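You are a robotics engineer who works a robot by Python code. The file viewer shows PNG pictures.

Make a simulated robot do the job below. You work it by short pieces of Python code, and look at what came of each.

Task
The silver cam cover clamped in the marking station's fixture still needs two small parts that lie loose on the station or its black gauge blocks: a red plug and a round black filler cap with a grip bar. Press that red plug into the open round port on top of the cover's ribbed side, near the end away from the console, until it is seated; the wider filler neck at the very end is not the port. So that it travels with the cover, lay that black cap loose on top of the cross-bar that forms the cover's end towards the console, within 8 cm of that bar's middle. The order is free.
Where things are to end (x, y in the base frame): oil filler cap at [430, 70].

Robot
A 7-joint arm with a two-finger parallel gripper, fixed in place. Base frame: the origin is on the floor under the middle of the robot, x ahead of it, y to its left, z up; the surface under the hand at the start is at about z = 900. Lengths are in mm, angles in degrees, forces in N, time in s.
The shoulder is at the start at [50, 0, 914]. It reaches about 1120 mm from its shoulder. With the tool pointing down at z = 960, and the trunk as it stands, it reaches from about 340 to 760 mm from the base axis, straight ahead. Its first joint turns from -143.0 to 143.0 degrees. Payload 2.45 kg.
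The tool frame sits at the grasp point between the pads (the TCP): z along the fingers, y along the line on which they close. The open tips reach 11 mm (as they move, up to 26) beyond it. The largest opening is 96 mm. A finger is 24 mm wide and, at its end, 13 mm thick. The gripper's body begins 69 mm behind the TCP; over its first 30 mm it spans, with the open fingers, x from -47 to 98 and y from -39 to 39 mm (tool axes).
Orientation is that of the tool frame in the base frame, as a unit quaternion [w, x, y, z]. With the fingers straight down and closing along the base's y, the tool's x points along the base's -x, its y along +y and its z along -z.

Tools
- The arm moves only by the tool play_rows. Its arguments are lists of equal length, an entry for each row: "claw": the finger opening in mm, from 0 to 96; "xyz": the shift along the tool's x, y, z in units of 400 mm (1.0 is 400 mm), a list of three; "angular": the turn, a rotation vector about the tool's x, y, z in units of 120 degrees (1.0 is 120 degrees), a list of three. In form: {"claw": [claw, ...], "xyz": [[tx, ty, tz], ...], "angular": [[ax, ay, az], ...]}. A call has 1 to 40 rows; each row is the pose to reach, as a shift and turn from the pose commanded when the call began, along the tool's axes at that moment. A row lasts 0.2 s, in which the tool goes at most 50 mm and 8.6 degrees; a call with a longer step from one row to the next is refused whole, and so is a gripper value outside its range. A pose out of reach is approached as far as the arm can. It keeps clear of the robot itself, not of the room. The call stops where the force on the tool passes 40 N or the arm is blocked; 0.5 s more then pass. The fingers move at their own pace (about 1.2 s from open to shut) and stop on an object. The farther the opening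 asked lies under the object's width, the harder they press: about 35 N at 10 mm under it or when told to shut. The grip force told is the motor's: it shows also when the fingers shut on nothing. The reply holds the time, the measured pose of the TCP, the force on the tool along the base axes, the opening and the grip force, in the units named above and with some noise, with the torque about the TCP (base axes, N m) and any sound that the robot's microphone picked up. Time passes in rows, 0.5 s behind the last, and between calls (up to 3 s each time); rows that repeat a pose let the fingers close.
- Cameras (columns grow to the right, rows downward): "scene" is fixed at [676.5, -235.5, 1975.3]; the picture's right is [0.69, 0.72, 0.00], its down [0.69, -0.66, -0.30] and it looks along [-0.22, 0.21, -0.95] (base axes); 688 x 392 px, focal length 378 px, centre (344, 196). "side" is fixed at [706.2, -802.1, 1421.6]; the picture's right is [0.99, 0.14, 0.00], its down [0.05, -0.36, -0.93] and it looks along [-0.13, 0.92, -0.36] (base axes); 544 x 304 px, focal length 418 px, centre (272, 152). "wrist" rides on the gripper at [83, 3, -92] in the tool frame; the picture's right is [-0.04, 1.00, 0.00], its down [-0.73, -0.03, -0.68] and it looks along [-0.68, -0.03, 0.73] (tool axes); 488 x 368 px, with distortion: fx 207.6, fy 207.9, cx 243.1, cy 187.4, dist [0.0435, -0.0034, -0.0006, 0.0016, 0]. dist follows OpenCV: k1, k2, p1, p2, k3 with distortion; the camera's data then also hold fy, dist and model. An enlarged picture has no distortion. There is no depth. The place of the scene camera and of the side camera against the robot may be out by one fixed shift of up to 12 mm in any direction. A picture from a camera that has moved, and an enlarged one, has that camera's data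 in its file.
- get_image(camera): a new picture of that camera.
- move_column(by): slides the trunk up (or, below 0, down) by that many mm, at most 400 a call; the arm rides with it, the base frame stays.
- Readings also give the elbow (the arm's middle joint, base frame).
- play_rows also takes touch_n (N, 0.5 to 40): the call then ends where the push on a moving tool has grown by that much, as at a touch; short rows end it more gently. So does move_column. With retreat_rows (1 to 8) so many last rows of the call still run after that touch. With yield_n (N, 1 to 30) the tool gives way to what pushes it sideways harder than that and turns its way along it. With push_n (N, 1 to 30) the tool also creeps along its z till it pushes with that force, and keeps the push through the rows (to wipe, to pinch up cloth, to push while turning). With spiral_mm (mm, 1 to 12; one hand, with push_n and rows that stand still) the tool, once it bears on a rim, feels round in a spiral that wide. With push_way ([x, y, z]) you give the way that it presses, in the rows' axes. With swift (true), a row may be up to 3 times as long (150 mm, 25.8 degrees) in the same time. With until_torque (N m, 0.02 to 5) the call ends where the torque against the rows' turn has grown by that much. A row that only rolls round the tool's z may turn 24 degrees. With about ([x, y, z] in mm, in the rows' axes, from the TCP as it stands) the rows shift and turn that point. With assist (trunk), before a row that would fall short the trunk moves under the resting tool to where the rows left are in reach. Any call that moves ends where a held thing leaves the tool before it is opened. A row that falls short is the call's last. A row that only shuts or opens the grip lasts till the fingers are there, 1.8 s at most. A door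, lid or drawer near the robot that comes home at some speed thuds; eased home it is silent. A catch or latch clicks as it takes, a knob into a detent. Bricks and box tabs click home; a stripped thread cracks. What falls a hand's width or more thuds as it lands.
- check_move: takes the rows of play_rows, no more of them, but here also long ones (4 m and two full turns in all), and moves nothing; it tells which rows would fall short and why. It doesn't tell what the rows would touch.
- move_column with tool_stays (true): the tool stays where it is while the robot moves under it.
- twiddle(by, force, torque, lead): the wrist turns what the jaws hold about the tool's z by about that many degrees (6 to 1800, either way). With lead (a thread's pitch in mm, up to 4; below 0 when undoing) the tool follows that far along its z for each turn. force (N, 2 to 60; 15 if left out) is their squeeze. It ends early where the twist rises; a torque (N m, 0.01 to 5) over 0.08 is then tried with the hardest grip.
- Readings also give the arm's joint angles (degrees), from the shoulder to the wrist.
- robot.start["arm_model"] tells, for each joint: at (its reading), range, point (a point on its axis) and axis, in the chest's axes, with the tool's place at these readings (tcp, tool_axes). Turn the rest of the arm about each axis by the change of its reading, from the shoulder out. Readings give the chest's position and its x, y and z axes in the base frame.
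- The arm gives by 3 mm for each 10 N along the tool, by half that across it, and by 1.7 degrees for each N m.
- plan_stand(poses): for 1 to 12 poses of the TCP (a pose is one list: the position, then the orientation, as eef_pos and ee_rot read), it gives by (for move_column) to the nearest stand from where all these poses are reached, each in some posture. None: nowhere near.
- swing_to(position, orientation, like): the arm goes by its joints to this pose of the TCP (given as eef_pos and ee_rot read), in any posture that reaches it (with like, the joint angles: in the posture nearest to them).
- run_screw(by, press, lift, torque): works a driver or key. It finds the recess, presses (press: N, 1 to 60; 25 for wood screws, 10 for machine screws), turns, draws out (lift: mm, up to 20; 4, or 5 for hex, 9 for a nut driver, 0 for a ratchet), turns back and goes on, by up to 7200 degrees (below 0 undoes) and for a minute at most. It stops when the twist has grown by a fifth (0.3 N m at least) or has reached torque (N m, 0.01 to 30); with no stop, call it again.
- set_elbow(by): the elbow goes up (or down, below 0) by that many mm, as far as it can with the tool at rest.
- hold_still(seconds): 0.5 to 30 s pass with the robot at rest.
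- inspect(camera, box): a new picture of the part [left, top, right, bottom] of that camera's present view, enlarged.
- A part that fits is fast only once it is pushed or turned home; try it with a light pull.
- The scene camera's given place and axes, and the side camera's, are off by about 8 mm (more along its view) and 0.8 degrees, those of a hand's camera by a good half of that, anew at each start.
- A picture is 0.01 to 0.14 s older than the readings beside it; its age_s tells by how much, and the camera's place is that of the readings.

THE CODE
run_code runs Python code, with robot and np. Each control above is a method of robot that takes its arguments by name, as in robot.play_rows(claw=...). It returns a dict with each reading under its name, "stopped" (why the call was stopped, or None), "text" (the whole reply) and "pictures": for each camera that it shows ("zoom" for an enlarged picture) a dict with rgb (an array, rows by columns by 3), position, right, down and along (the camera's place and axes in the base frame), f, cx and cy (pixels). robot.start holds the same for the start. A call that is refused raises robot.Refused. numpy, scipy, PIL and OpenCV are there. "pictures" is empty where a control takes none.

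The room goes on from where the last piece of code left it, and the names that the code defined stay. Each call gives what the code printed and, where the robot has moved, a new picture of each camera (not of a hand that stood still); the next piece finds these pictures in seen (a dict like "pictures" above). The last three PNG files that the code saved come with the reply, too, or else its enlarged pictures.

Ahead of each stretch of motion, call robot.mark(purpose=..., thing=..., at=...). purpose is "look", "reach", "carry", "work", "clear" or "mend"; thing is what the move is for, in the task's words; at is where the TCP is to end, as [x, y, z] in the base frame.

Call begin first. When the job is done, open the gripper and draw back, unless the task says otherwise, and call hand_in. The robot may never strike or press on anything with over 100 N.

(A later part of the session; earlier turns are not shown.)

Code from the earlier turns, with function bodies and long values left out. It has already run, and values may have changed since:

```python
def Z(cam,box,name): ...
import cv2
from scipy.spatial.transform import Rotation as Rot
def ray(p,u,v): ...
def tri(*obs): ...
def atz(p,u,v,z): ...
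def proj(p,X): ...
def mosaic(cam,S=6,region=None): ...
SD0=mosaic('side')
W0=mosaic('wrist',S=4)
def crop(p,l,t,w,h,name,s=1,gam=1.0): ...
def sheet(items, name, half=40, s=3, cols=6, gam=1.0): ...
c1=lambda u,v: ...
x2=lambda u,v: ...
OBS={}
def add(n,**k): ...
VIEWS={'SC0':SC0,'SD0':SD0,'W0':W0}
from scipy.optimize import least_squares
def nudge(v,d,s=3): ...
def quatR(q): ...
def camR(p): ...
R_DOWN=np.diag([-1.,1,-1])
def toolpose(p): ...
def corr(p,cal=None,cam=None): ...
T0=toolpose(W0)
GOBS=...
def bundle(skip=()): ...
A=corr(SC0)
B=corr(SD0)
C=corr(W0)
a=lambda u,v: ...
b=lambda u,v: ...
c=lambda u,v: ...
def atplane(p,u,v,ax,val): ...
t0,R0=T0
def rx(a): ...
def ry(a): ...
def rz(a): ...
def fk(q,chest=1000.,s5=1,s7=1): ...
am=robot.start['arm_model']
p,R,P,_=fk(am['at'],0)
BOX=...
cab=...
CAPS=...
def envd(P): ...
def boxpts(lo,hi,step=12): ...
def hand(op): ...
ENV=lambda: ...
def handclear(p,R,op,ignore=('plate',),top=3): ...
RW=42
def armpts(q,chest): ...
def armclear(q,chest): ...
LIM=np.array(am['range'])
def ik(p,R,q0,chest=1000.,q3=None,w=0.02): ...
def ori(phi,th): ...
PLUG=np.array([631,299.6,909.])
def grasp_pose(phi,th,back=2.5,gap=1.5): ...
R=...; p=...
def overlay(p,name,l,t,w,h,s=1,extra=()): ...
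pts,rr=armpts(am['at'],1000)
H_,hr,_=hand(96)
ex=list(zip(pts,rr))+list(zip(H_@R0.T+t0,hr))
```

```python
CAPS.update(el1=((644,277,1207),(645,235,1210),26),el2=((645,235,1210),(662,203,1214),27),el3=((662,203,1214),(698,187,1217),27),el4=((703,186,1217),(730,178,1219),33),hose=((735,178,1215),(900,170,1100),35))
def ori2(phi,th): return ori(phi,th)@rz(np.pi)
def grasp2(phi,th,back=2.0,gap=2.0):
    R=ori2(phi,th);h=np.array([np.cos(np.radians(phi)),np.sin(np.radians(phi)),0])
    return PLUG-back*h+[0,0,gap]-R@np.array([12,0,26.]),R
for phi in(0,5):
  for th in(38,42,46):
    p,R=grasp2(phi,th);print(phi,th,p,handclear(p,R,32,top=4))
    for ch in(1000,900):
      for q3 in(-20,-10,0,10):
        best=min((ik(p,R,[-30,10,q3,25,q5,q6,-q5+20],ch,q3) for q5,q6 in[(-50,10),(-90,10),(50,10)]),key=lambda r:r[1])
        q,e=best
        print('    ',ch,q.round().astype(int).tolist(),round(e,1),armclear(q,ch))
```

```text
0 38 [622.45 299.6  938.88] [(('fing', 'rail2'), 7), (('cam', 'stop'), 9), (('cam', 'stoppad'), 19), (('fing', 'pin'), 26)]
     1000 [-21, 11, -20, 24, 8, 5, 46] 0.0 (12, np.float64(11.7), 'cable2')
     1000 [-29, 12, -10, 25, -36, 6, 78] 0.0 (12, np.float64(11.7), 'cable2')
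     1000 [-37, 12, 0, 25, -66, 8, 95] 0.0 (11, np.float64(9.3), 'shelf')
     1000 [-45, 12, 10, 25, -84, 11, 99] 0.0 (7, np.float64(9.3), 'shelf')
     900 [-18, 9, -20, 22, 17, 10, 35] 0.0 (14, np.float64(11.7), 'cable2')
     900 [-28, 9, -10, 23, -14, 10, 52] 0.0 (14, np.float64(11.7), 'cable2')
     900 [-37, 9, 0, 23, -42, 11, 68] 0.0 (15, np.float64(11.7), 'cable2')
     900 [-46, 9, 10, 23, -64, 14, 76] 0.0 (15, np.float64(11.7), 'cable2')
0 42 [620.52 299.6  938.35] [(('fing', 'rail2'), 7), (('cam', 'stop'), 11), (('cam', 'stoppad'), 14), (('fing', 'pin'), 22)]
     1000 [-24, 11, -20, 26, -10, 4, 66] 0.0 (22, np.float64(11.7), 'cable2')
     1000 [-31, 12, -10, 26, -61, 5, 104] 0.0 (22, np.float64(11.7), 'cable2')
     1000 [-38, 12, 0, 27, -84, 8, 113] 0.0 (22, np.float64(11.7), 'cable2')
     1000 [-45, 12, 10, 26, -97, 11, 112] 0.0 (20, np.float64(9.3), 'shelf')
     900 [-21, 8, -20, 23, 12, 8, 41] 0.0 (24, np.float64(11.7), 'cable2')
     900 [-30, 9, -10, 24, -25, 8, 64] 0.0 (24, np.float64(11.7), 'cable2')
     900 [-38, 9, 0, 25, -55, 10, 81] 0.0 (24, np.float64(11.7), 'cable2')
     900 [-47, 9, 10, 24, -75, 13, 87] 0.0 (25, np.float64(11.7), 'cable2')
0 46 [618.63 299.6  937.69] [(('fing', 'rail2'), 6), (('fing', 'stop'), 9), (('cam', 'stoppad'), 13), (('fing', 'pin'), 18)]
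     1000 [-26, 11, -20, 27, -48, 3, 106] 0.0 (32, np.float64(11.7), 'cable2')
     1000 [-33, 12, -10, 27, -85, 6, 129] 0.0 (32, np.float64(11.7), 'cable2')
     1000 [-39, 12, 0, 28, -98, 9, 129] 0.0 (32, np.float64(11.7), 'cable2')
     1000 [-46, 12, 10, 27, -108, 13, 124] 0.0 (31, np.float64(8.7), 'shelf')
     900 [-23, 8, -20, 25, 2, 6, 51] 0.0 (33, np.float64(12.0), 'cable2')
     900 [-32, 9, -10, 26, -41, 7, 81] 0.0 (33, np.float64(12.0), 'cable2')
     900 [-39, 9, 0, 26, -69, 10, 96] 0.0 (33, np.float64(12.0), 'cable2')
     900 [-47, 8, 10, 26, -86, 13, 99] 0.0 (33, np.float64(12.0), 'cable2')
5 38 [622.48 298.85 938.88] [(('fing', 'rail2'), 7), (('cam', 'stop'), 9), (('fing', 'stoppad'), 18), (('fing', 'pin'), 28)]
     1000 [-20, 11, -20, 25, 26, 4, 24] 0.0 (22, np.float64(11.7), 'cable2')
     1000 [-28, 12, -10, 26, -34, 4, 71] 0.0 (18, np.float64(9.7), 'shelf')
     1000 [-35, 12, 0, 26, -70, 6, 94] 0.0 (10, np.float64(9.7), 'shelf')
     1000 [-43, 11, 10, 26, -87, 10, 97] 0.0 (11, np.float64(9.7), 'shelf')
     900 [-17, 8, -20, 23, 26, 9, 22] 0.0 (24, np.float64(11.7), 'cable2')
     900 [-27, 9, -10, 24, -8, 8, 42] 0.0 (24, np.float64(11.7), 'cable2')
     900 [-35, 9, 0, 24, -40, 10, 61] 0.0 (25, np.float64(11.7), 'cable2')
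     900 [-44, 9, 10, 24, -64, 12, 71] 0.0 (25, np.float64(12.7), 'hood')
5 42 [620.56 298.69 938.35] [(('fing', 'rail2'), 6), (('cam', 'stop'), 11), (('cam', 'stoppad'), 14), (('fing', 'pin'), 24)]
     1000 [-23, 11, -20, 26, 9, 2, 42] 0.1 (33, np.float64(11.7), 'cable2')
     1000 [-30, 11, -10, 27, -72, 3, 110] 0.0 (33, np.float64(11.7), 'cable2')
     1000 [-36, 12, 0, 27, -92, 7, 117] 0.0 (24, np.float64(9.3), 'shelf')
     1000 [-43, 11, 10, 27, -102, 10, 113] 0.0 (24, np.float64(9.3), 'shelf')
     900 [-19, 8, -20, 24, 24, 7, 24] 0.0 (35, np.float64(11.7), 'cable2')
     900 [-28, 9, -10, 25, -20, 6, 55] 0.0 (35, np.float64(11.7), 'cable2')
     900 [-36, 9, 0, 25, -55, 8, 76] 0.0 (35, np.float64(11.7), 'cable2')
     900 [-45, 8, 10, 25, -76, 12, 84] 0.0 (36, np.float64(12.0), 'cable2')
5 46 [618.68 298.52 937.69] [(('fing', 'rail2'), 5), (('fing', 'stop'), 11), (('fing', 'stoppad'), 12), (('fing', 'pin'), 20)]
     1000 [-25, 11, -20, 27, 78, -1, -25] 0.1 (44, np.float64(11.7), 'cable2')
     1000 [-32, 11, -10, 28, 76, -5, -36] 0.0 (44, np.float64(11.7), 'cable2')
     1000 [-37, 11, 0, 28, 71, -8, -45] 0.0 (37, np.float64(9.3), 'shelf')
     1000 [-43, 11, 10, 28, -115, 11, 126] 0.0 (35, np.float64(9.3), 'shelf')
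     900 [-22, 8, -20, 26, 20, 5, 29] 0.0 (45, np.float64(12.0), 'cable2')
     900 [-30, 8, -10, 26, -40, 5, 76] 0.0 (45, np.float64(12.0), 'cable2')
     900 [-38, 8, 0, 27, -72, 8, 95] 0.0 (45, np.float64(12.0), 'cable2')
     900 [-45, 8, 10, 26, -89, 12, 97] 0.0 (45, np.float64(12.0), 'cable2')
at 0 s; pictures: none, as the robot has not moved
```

```python
from scipy.interpolate import PchipInterpolator,CubicSpline
def path(wps,vmax=40,wmax=7.0,ease=True):
    # wps: list of (p,R,opening); smooth path, resampled into rows (start not included)
    Rr=wps[0][1];rv=[np.zeros(3)]+[Rot.from_matrix(w[1]@Rr.T).as_rotvec() for w in wps[1:]]
    Y=np.array([np.r_[w[0],np.degrees(r),w[2]] for w,r in zip(wps,rv)])
    cost=lambda Y:np.r_[0,np.cumsum(np.maximum(np.maximum(np.linalg.norm(np.diff(Y[:,:3],axis=0),axis=1)/vmax,np.linalg.norm(np.diff(Y[:,3:6],axis=0),axis=1)/wmax),1e-6))]
    s=cost(Y);ss=np.linspace(0,s[-1],600);D=PchipInterpolator(s,Y)(ss);c_=cost(D);L=c_[-1]
    if ease:
        n=int(np.ceil(L+1.4));w=np.ones(n)
        if n>=4:w[0]=w[-1]=.45;w[1]=w[-2]=.85
    else: n=int(np.ceil(L));w=np.ones(n)
    u=np.cumsum(w)/w.sum()*L
    O=np.array([np.interp(u,c_,D[:,k]) for k in range(7)]).T
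    return [(o[:3],Rot.from_rotvec(np.radians(o[3:6])).as_matrix()@Rr,o[6]) for o in O]
def sim(rows,q,chest,q3=None,show=True):
    for p,R,op in rows:
        q,e=ik(p,R,q,chest,q3)
        if show: print(p.round(),round(np.degrees(np.arccos(-R[2,2]))),q.round().astype(int).tolist(),round(e,1),armclear(q,chest),handclear(p,R,op,top=2))
    return q
RW=48
pg,Rg=grasp2(3,42)
rowsA=path([(t0,R0,96),(np.array([392,275,1222.]),ori2(3,6),75),(np.array([440,225,1200.]),ori2(10,26),34)])
q=sim(rowsA,am['at'],1000)
pA,RA,_=rowsA[-1]
for d in(40,80,120): q=sim([(pA-[0,0,d],RA,34)],q,1000-d)
pB=pA-[0,0,120]
rowsB=path([(pB,RA,34),(pg-115*Rg[:,2]+[0,-12,0],ori2(5,40),34),(pg-55*Rg[:,2],Rg,34),(pg,Rg,34)])
q=sim(rowsB,q,880)
print('port');sim([(np.array([795,-35,1066.]),ori2(0,42),18)],q,880)
ncap=np.array([0,.156,.988])
for ch in(880,940,1000,1060):
  for tl in(9,20):
    print('cap',ch,tl);sim([(np.array([636,-300,1078.]),ori2(-90,tl),18)],[25,15,0,10,0,30,60],ch)
  print('bar');sim([(np.array([440,35,1082.]),ori2(-45,0),18)],[0,5,0,15,0,30,60],ch)
```

```text
[ 389.  292. 1225.] 2 [-37, 4, -3, 16, 4, 34, 38] 0.0 (63, np.float64(12.7), 'shelf') [(('box', 'shelf'), 7), (('fing', 'cable1'), 106)]
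[ 393.  271. 1221.] 7 [-36, 3, -3, 18, 2, 31, 34] 0.0 (64, np.float64(12.7), 'shelf') [(('box', 'shelf'), 7), (('fing', 'cable1'), 101)]
[ 402.  252. 1215.] 13 [-36, 1, -3, 21, 0, 28, 31] 0.0 (62, np.float64(12.7), 'shelf') [(('box', 'shelf'), 6), (('fing', 'cable1'), 96)]
[ 415.  236. 1209.] 18 [-35, 0, -3, 23, -2, 25, 28] 0.0 (59, np.float64(12.7), 'shelf') [(('box', 'shelf'), 2), (('fing', 'cable0'), 91)]
[ 431.  228. 1203.] 23 [-34, -1, -3, 24, -4, 22, 27] 0.0 (55, np.float64(12.7), 'shelf') [(('box', 'shelf'), 7), (('fing', 'cable0'), 85)]
[ 440.  225. 1200.] 26 [-34, -1, -3, 25, -5, 20, 26] 0.0 (52, np.float64(12.7), 'shelf') [(('box', 'shelf'), 10), (('fing', 'cable0'), 81)]
[ 440.  225. 1160.] 26 [-34, -1, -3, 25, -5, 20, 26] 0.0 (36, np.float64(12.7), 'shelf') [(('box', 'shelf'), 11), (('fing', 'cable0'), 88)]
[ 440.  225. 1120.] 26 [-34, -1, -3, 25, -5, 20, 26] 0.0 (35, np.float64(12.7), 'shelf') [(('box', 'shelf'), 27), (('fing', 'coverEnd'), 57)]
[ 440.  225. 1080.] 26 [-34, -1, -3, 25, -5, 20, 26] 0.0 (42, np.float64(12.7), 'shelf') [(('fing', 'coverEnd'), 20), (('fing', 'coverTop'), 37)]
[ 454.  234. 1076.] 28 [-34, -1, -4, 25, -4, 19, 27] 0.0 (35, np.float64(12.7), 'shelf') [(('fing', 'coverEnd'), 25), (('fing', 'coverTop'), 41)]
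[ 480.  250. 1065.] 33 [-33, 0, -6, 25, -3, 16, 30] 0.0 (27, np.float64(12.3), 'shelf') [(('fing', 'coverEnd'), 38), (('fing', 'tube'), 47)]
[ 509.  267. 1049.] 37 [-32, 1, -8, 25, -2, 14, 33] 0.0 (24, np.float64(12.0), 'shelf') [(('fing', 'coverEnd'), 46), (('body', 'cable1'), 48)]
[ 538.  281. 1028.] 40 [-31, 3, -11, 25, -1, 12, 36] 0.0 (31, np.float64(11.7), 'shelf') [(('body', 'cable2'), 35), (('body', 'cable1'), 36)]
[ 564.  292. 1003.] 41 [-29, 4, -13, 25, 0, 10, 39] 0.0 (26, np.float64(12.7), 'cable2') [(('fing', 'stop'), 25), (('box', 'hood'), 29)]
[588. 297. 975.] 42 [-27, 6, -14, 25, 0, 9, 41] 0.0 (21, np.float64(12.3), 'cable2') [(('fing', 'stop'), 12), (('fing', 'stoppad'), 19)]
[609. 299. 951.] 42 [-25, 7, -14, 24, 0, 8, 42] 0.0 (22, np.float64(12.0), 'cable2') [(('fing', 'rail2'), 10), (('fing', 'stop'), 12)]
[621. 299. 938.] 42 [-24, 8, -15, 24, 0, 8, 42] 0.0 (25, np.float64(11.7), 'cable2') [(('fing', 'rail2'), 6), (('cam', 'stop'), 11)]
port
[ 795.  -35. 1066.] 42 [-7, 12, 7, 13, -10, 16, -2] 0.0 (104, np.float64(12.7), 'coverRib') [(('fing', 'coverRib'), -3), (('fing', 'coverTop'), 16)]
cap 880 9
[ 636. -300. 1078.] 9 [22, 17, 0, 1, -10, 39, 62] 21.1 (110, np.float64(6.0), 'clamp2') [(('fing', 'g4'), 16), (('fing', 'g3'), 103)]
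cap 880 20
[ 636. -300. 1078.] 20 [17, 18, 0, 0, -22, 39, 61] 0.5 (93, np.float64(6.0), 'clamp2') [(('fing', 'g4'), 15), (('fing', 'g3'), 103)]
bar
[ 440.   35. 1082.] 0 [-6, 1, 0, 20, -1, 32, 51] 0.0 (164, np.float64(12.7), 'coverRib') [(('fing', 'coverRib'), 14), (('fing', 'coverEnd'), 20)]
cap 940 9
[ 636. -300. 1078.] 9 [27, 18, -2, 2, -6, 38, 64] 0.0 (146, np.float64(5.7), 'clamp2') [(('fing', 'g4'), 16), (('fing', 'g3'), 103)]
cap 940 20
[ 636. -300. 1078.] 20 [29, 16, -6, 6, -11, 33, 69] 0.0 (158, np.float64(12.7), 'g4') [(('fing', 'g4'), 15), (('fing', 'g3'), 103)]
bar
[ 440.   35. 1082.] 0 [-6, 1, 1, 23, -2, 27, 51] 0.0 (164, np.float64(12.7), 'coverRib') [(('fing', 'coverRib'), 14), (('fing', 'coverEnd'), 20)]
cap 1000 9
[ 636. -300. 1078.] 9 [27, 17, -2, 7, -5, 32, 66] 0.0 (166, np.float64(12.7), 'g4') [(('fing', 'g4'), 16), (('fing', 'g3'), 103)]
cap 1000 20
[ 636. -300. 1078.] 20 [29, 15, -7, 10, -9, 29, 72] 0.0 (158, np.float64(12.7), 'g4') [(('fing', 'g4'), 15), (('fing', 'g3'), 103)]
bar
[ 440.   35. 1082.] 0 [-6, 2, 1, 26, -2, 23, 52] 0.0 (164, np.float64(12.7), 'coverRib') [(('fing', 'coverRib'), 14), (('fing', 'coverEnd'), 20)]
cap 1060 9
[ 636. -300. 1078.] 9 [27, 17, -3, 10, -5, 28, 67] 0.0 (166, np.float64(12.7), 'g4') [(('fing', 'g4'), 16), (('fing', 'g3'), 103)]
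cap 1060 20
[ 636. -300. 1078.] 20 [30, 16, -8, 13, -9, 25, 74] 0.0 (158, np.float64(12.7), 'g4') [(('fing', 'g4'), 15), (('fing', 'g3'), 103)]
bar
[ 440.   35. 1082.] 0 [-6, 3, 1, 29, -3, 19, 52] 0.0 (164, np.float64(12.7), 'coverRib') [(('fing', 'coverRib'), 14), (('fing', 'coverEnd'), 20)]
at 0 s; pictures: none, as the robot has not moved
```

```python
rowsA=path([(t0,R0,96),(np.array([378,288,1215.]),ori2(2,6),80),(np.array([410,250,1140.]),ori2(8,25),34)])
q=sim(rowsA,am['at'],1000)
pA,RA,_=rowsA[-1]
for d in(35,70): q=sim([(pA-[0,0,d],RA,34)],q,1000-d)
pB=pA-[0,0,70]
rowsB=path([(pB,RA,34),(np.array([480,262,1045.]),ori2(8,37),34),(pg-105*Rg[:,2]+[0,-12,0],ori2(5,41.5),34),(pg-55*Rg[:,2],Rg,34),(pg,Rg,34)])
for q3 in(None,-2): print(q3);sim(rowsB,q,930,q3)
CMD=[np.array([388.7,305.6,1227.2]),R_DOWN.copy(),96.]
def torows(rows):
    p,R,_=CMD
    return dict(claw=[float(np.clip(r[2],0,96)) for r in rows],xyz=[(R.T@(r[0]-p)/400).tolist() for r in rows],angular=[(np.degrees(Rot.from_matrix(R.T@r[1]).as_rotvec())/120).tolist() for r in rows])
print(robot.check_move(**torows(rowsA))['text'])
```

```text
[ 382.  298. 1223.] 2 [-37, 4, -3, 16, 5, 34, 39] 0.0 (65, np.float64(12.7), 'shelf') [(('box', 'shelf'), 9), (('fing', 'carriage'), 107)]
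[ 378.  285. 1212.] 7 [-38, 2, -4, 19, 4, 31, 37] 0.0 (67, np.float64(12.7), 'shelf') [(('box', 'shelf'), 18), (('fing', 'cable1'), 110)]
[ 381.  272. 1195.] 13 [-38, 1, -5, 22, 3, 27, 35] 0.0 (64, np.float64(12.7), 'shelf') [(('box', 'shelf'), 24), (('fing', 'cable1'), 104)]
[ 389.  261. 1173.] 18 [-39, 0, -6, 25, 2, 23, 34] 0.0 (59, np.float64(12.7), 'shelf') [(('box', 'shelf'), 25), (('fing', 'cable2'), 98)]
[ 401.  253. 1152.] 23 [-39, -1, -6, 27, 1, 19, 33] 0.0 (53, np.float64(12.7), 'shelf') [(('box', 'shelf'), 31), (('fing', 'cable2'), 94)]
[ 410.  250. 1140.] 25 [-39, -1, -7, 28, 0, 17, 32] 0.0 (50, np.float64(12.7), 'shelf') [(('box', 'shelf'), 32), (('fing', 'coverEnd'), 84)]
[ 410.  250. 1105.] 25 [-39, -1, -7, 28, 0, 17, 32] 0.0 (51, np.float64(12.7), 'shelf') [(('box', 'shelf'), 49), (('fing', 'coverEnd'), 55)]
[ 410.  250. 1070.] 25 [-39, -1, -7, 28, 0, 17, 32] 0.0 (60, np.float64(12.7), 'shelf') [(('fing', 'coverEnd'), 38), (('fing', 'coverTop'), 52)]
None
[ 423.  252. 1066.] 28 [-38, -1, -7, 28, 0, 15, 33] 0.0 (58, np.float64(12.7), 'shelf') [(('fing', 'coverEnd'), 39), (('fing', 'coverTop'), 52)]
[ 449.  256. 1056.] 33 [-38, 0, -9, 29, 0, 12, 33] 0.0 (56, np.float64(12.3), 'shelf') [(('fing', 'coverEnd'), 39), (('fing', 'tube'), 47)]
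[ 481.  262. 1044.] 37 [-36, 1, -10, 29, 0, 10, 34] 0.0 (50, np.float64(12.0), 'shelf') [(('fing', 'coverEnd'), 39), (('fing', 'cover'), 44)]
[ 513.  271. 1033.] 40 [-34, 2, -11, 29, 1, 8, 36] 0.0 (44, np.float64(12.0), 'shelf') [(('fing', 'cover'), 47), (('fing', 'coverEnd'), 47)]
[ 544.  281. 1020.] 41 [-32, 4, -13, 28, 2, 8, 38] 0.0 (38, np.float64(11.3), 'shelf') [(('body', 'cable2'), 38), (('body', 'cable1'), 41)]
[568. 292. 998.] 42 [-29, 5, -15, 27, 3, 7, 41] 0.0 (26, np.float64(12.7), 'cable2') [(('fing', 'stop'), 21), (('fing', 'pin'), 28)]
[590. 298. 972.] 42 [-27, 7, -16, 26, 4, 6, 43] 0.0 (21, np.float64(12.3), 'cable2') [(('fing', 'stop'), 13), (('fing', 'stoppad'), 19)]
[610. 299. 950.] 42 [-25, 8, -17, 25, 4, 6, 43] 0.0 (22, np.float64(12.0), 'cable2') [(('fing', 'rail2'), 9), (('fing', 'stop'), 12)]
[621. 299. 938.] 42 [-24, 9, -17, 25, 4, 5, 43] 0.0 (24, np.float64(11.7), 'cable2') [(('fing', 'rail2'), 6), (('cam', 'stop'), 11)]
-2
[ 423.  252. 1066.] 28 [-43, -1, -2, 28, -16, 16, 44] 0.0 (58, np.float64(12.7), 'shelf') [(('fing', 'coverEnd'), 39), (('fing', 'coverTop'), 52)]
[ 449.  256. 1056.] 33 [-42, 0, -2, 29, -23, 13, 50] 0.0 (56, np.float64(12.3), 'shelf') [(('fing', 'coverEnd'), 39), (('fing', 'tube'), 47)]
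[ 481.  262. 1044.] 37 [-41, 1, -2, 29, -31, 11, 57] 0.0 (50, np.float64(12.0), 'shelf') [(('fing', 'coverEnd'), 39), (('fing', 'cover'), 44)]
[ 513.  271. 1033.] 40 [-40, 2, -2, 29, -38, 10, 64] 0.0 (43, np.float64(11.7), 'shelf') [(('fing', 'cover'), 47), (('fing', 'coverEnd'), 47)]
[ 544.  281. 1020.] 41 [-39, 4, -2, 28, -44, 9, 70] 0.0 (36, np.float64(11.3), 'shelf') [(('body', 'cable2'), 38), (('body', 'cable1'), 41)]
[568. 292. 998.] 42 [-39, 6, -2, 27, -49, 9, 76] 0.0 (26, np.float64(12.7), 'cable2') [(('fing', 'stop'), 21), (('fing', 'pin'), 28)]
[590. 298. 972.] 42 [-38, 8, -2, 27, -53, 9, 81] 0.0 (21, np.float64(12.3), 'cable2') [(('fing', 'stop'), 13), (('fing', 'stoppad'), 19)]
[610. 299. 950.] 42 [-36, 9, -2, 26, -57, 8, 84] 0.0 (22, np.float64(12.0), 'cable2') [(('fing', 'rail2'), 9), (('fing', 'stop'), 12)]
[621. 299. 938.] 42 [-36, 10, -2, 26, -58, 8, 86] 0.0 (24, np.float64(11.7), 'cable2') [(('fing', 'rail2'), 6), (('cam', 'stop'), 11)]
every row is in reach
at 0 s; pictures: scene, wrist, side
```

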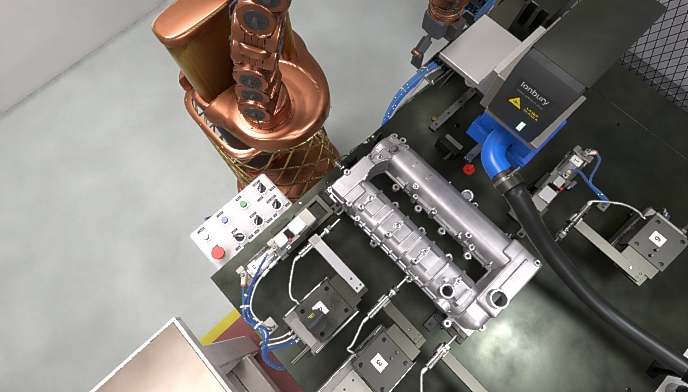

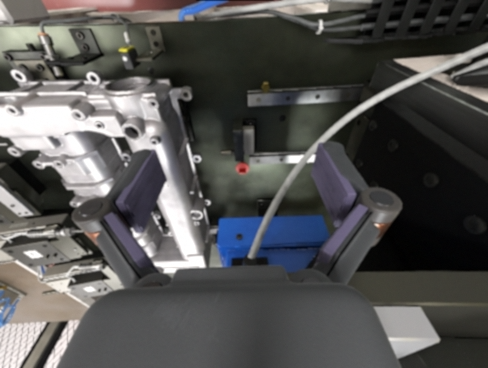

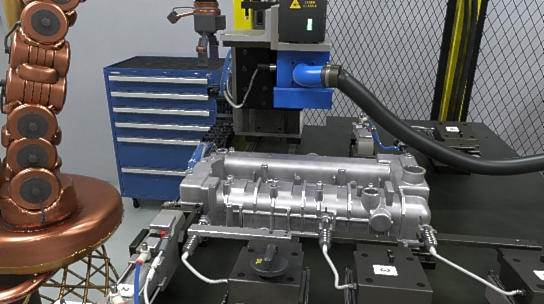

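```python
LOG=[]
def play(rows,**k):
    r=robot.play_rows(**torows(rows),**k);LOG.append(r)
    print(r['text'])
    if r['stopped'] is None: CMD[:]=[np.array(rows[-1][0],float),rows[-1][1],rows[-1][2]]
    else:
        print('STOPPED',r['stopped']);CMD[:]=[np.array(r['eef_pos']),quatR(r['ee_rot']),rows[-1][2]]
    print('cmd',CMD[0],'err',np.array(r['eef_pos'])-rows[-1][0],np.degrees(Rot.from_matrix(quatR(r['ee_rot'])@rows[-1][1].T).as_rotvec()))
    return r
robot.mark(purpose='reach',thing='red plug',at=pg.round().tolist())
r=play(rowsA)
```

```text
clock: 1.9
eef_pos: [411.0, 251.2, 1140.3]
ee_rot: [0.217, -0.067, 0.974, 0.015]
contact_force: [-0.9, -0.6, -0.3]
wrist_torque: [0.0, 0.0, -0.01]
opening: 34.2
grip_force: 0.0
joint angles: [-38.5, -1.3, -7.0, 27.8, 1.2, 17.1, 31.8]
elbow: [119.8, 121.4, 1460.6]
joints allow a turn about the tool's z of: [90.0, -240.0]
trunk travel left (down, up): [-574.0, 66.0]
chest position: [-0.7, -0.5, 1000.1]
chest axes: [[1.0, 0.0, 0.0], [0.0, 1.0, -0.0002], [0.0, 0.0002, 1.0]]
cmd [ 410.  250. 1140.] err [1.  1.2 0.3] [ 0.02 -0.12 -0.13]
at 2 s; pictures: scene, wrist, side
```

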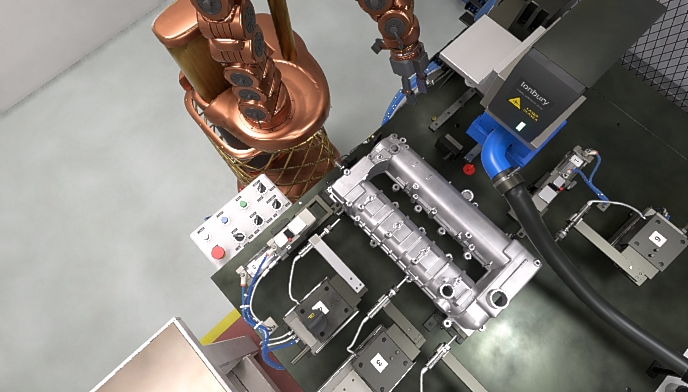

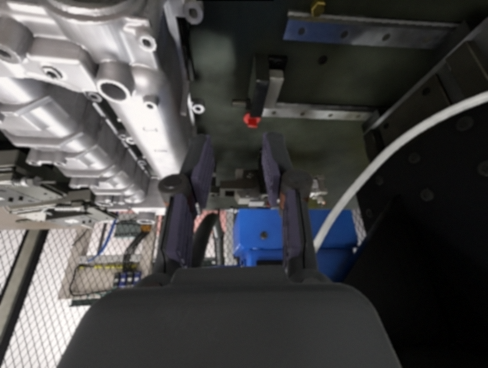

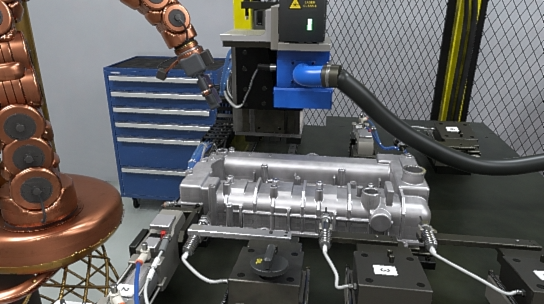

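```python
W1=mosaic('wrist',S=4,region=(0,0,488,260));SC1=mosaic('scene',region=(345,0,460,120));SD1=mosaic('side',region=(140,0,232,118))
T1=toolpose(W1);print(T1[0],np.degrees(Rot.from_matrix(T1[1]@CMD[1].T).as_rotvec()),fk(r['joint angles'])[0])
crop(W1,0,0,1952,1060,'c1',gam=0.85)
RW=42
pts,rr=armpts(r['joint angles'],1000);H_,hr,_=hand(34)
ex=list(zip(pts[::3],rr[::3]))+list(zip(H_@T1[1].T+T1[0],hr))
overlay(corr(SC1),'c2',2070,0,690,720,s=1.8,extra=ex);overlay(corr(SD1),'c3',840,0,552,708,s=1.8,extra=ex)
```

```text
[ 410.    251.39 1140.52] [ 0.04 -0.06 -0.07] [ 407.93  248.84 1143.  ]
at 2 s; pictures: c1.png, c2.png, c3.png
```

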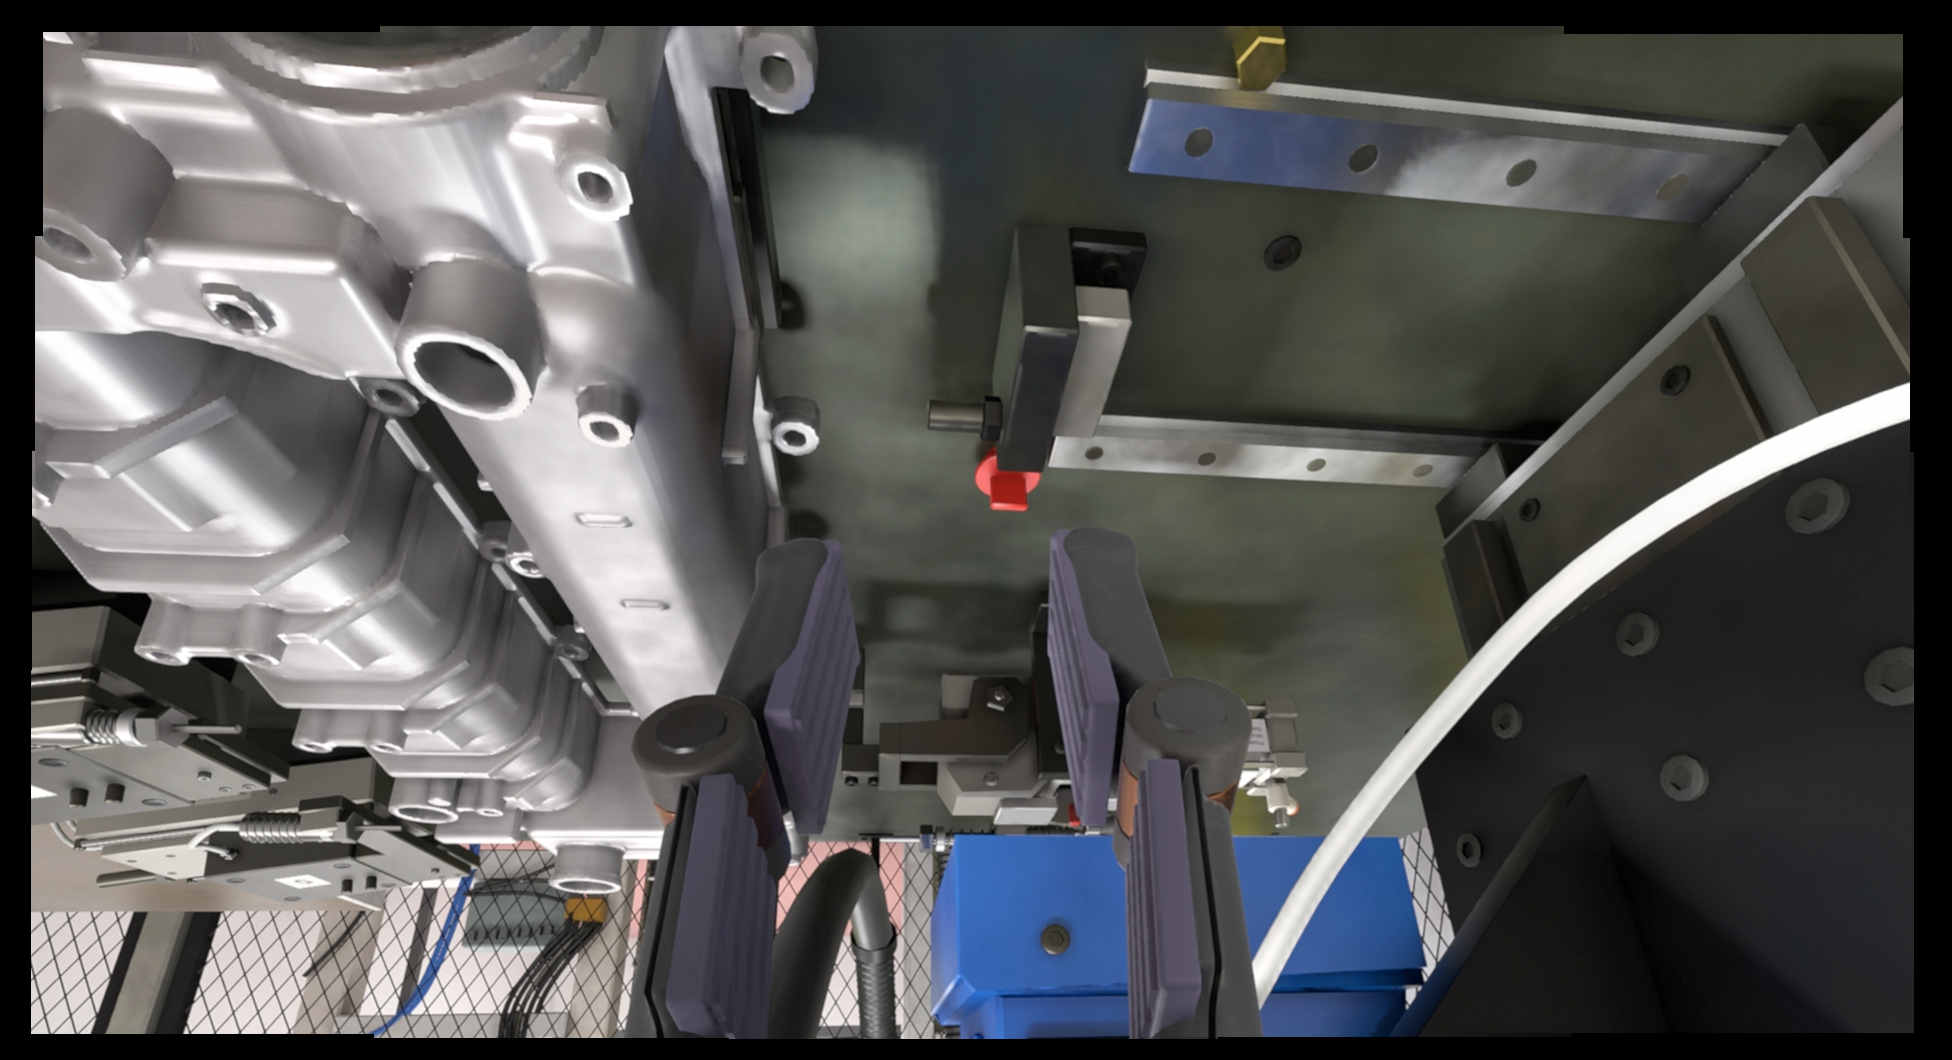

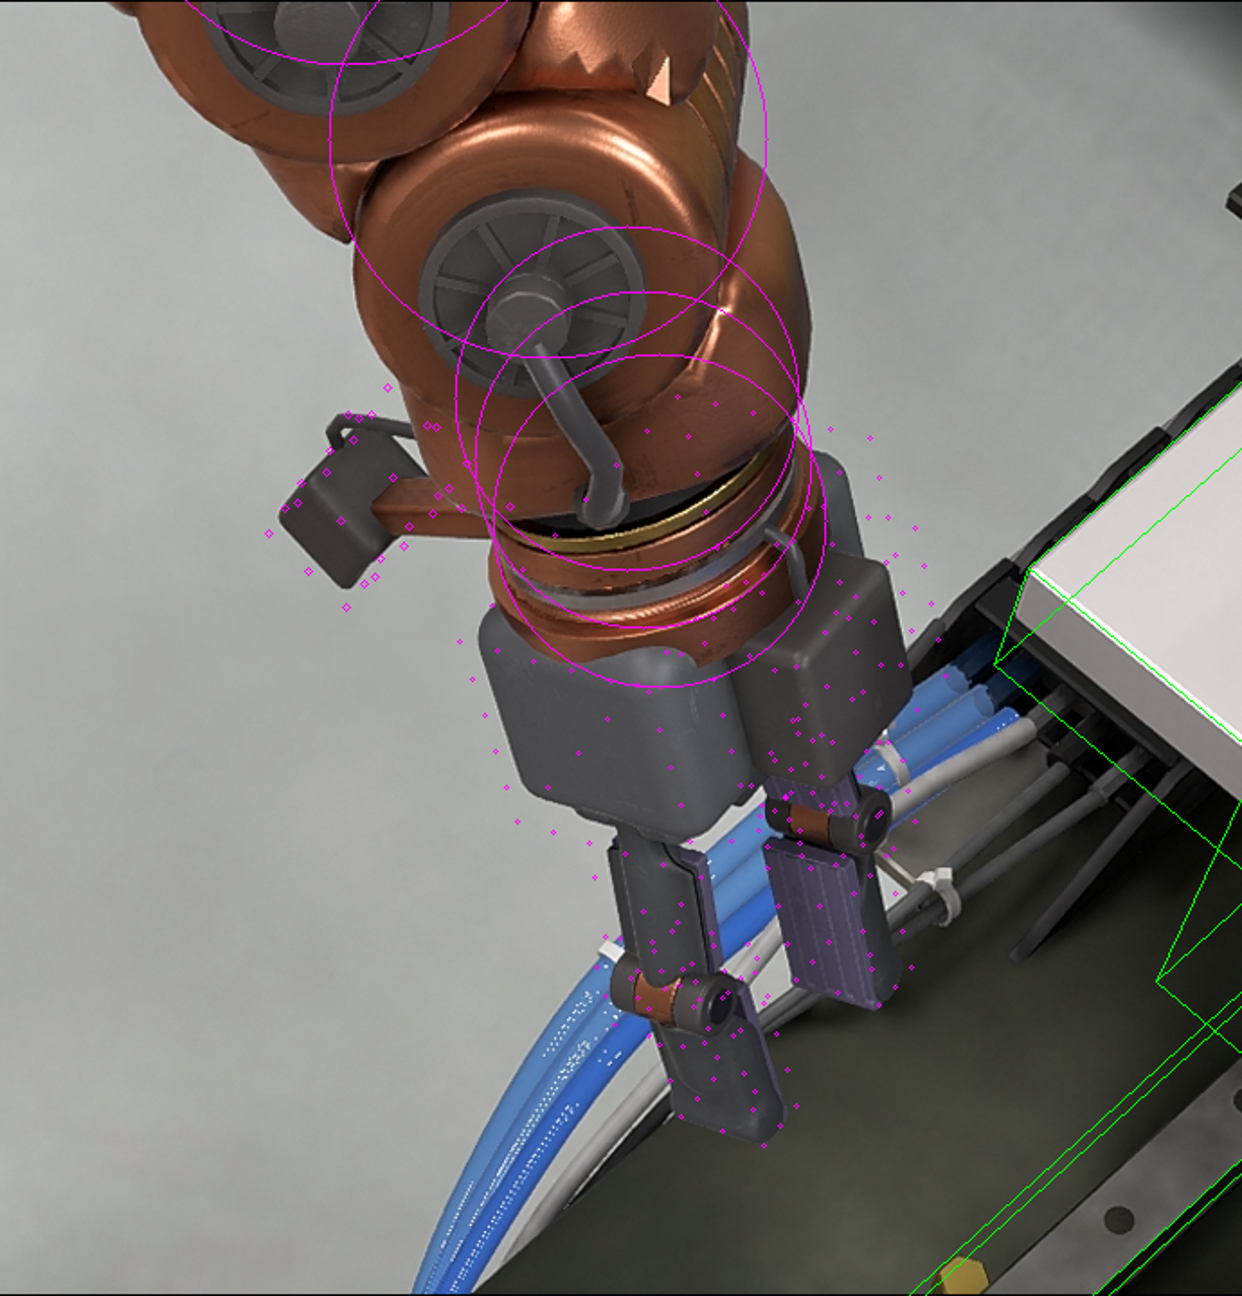

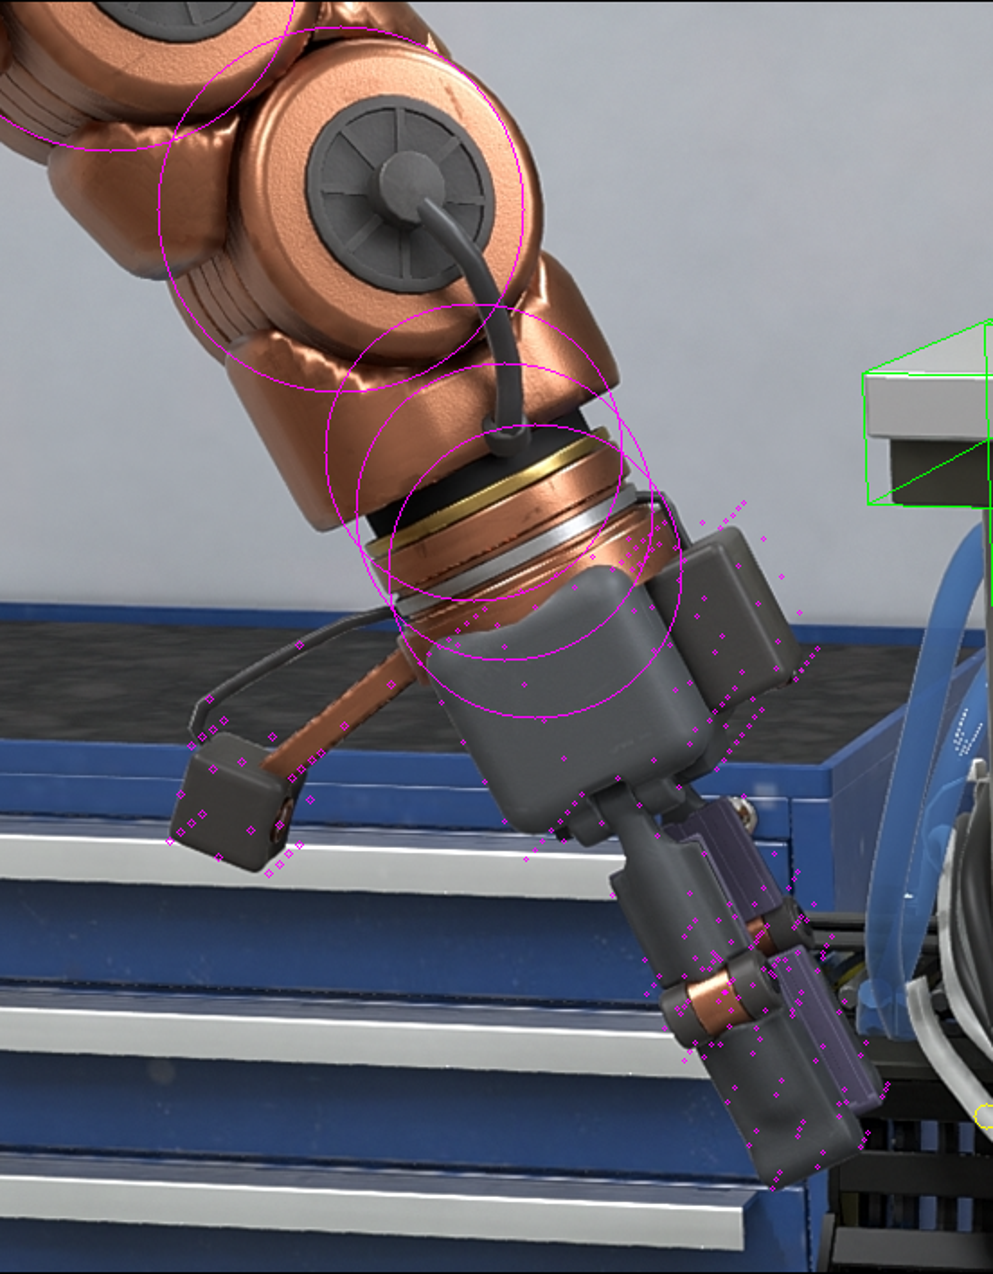

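```python
VIEWS.update(W1=W1,SC1=SC1,SD1=SD1)
for n,uv in dict(b2=(68,245),b3=(232,313),b4=(465,374),b5=(595,187),b6=(605,428),ear=(776,71),r11=(1198,142),r12=(1363,158),r21=(1094,453),scr=(1283,253),g30=(52,762),g31=(153,802),port=(426,815),neck=(586,885),brass=(1261,64)).items(): add(n,W1=uv)
add('r13',W1=(1521,172),W0=(1265,392),SC0=a(228,506)[1:])
add('r14',W1=(1672,187),W0=(1383,386),SC0=a(329,414)[1:])
add('r22',W1=(1207,459),W0=c(569,398)[1:])
add('cs1',W1=(1817,505),W0=(1480,507),SD0=b(310,764)[1:])
add('hs',W1=(1055,939),W0=c(235,1011)[1:])
add('ear2',W1=(795,437),W0=(786,635))
add('hoodc',W1=(956,836),W0=c(76,867)[1:],SC0=a(277,765)[1:],SD0=b(578,790)[1:])
sheet([(n,W1,*o['W1']) for n,o in OBS.items() if 'W1' in o]+[(n+v,VIEWS[v],*OBS[n][v]) for n in('r13','r14','r22','cs1','hs','ear2','hoodc') for v in OBS[n] if v!='W1'],'c1',half=30,s=3,cols=8,gam=0.8)
K1=[('SC1',(-1,-1),(2070+721/1.8,1009/1.8)),('SC1',(-1,1),(2070+877/1.8,827/1.8)),('SD1',(-1,-1),(840+768/1.8,981/1.8)),('SD1',(-1,1),(840+803/1.8,922/1.8)),('W1',(1,-1),(692,727)),('W1',(1,1),(1191,708))]
sheet([(v,VIEWS[v],*uv) for v,_,uv in K1]+[(g[0],VIEWS[g[0]],*g[3]) for g in GOBS[2:7]],'c2',half=60,s=3,cols=4,gam=0.6)
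```

```text
at 2 s; pictures: c1.png, c2.png
```

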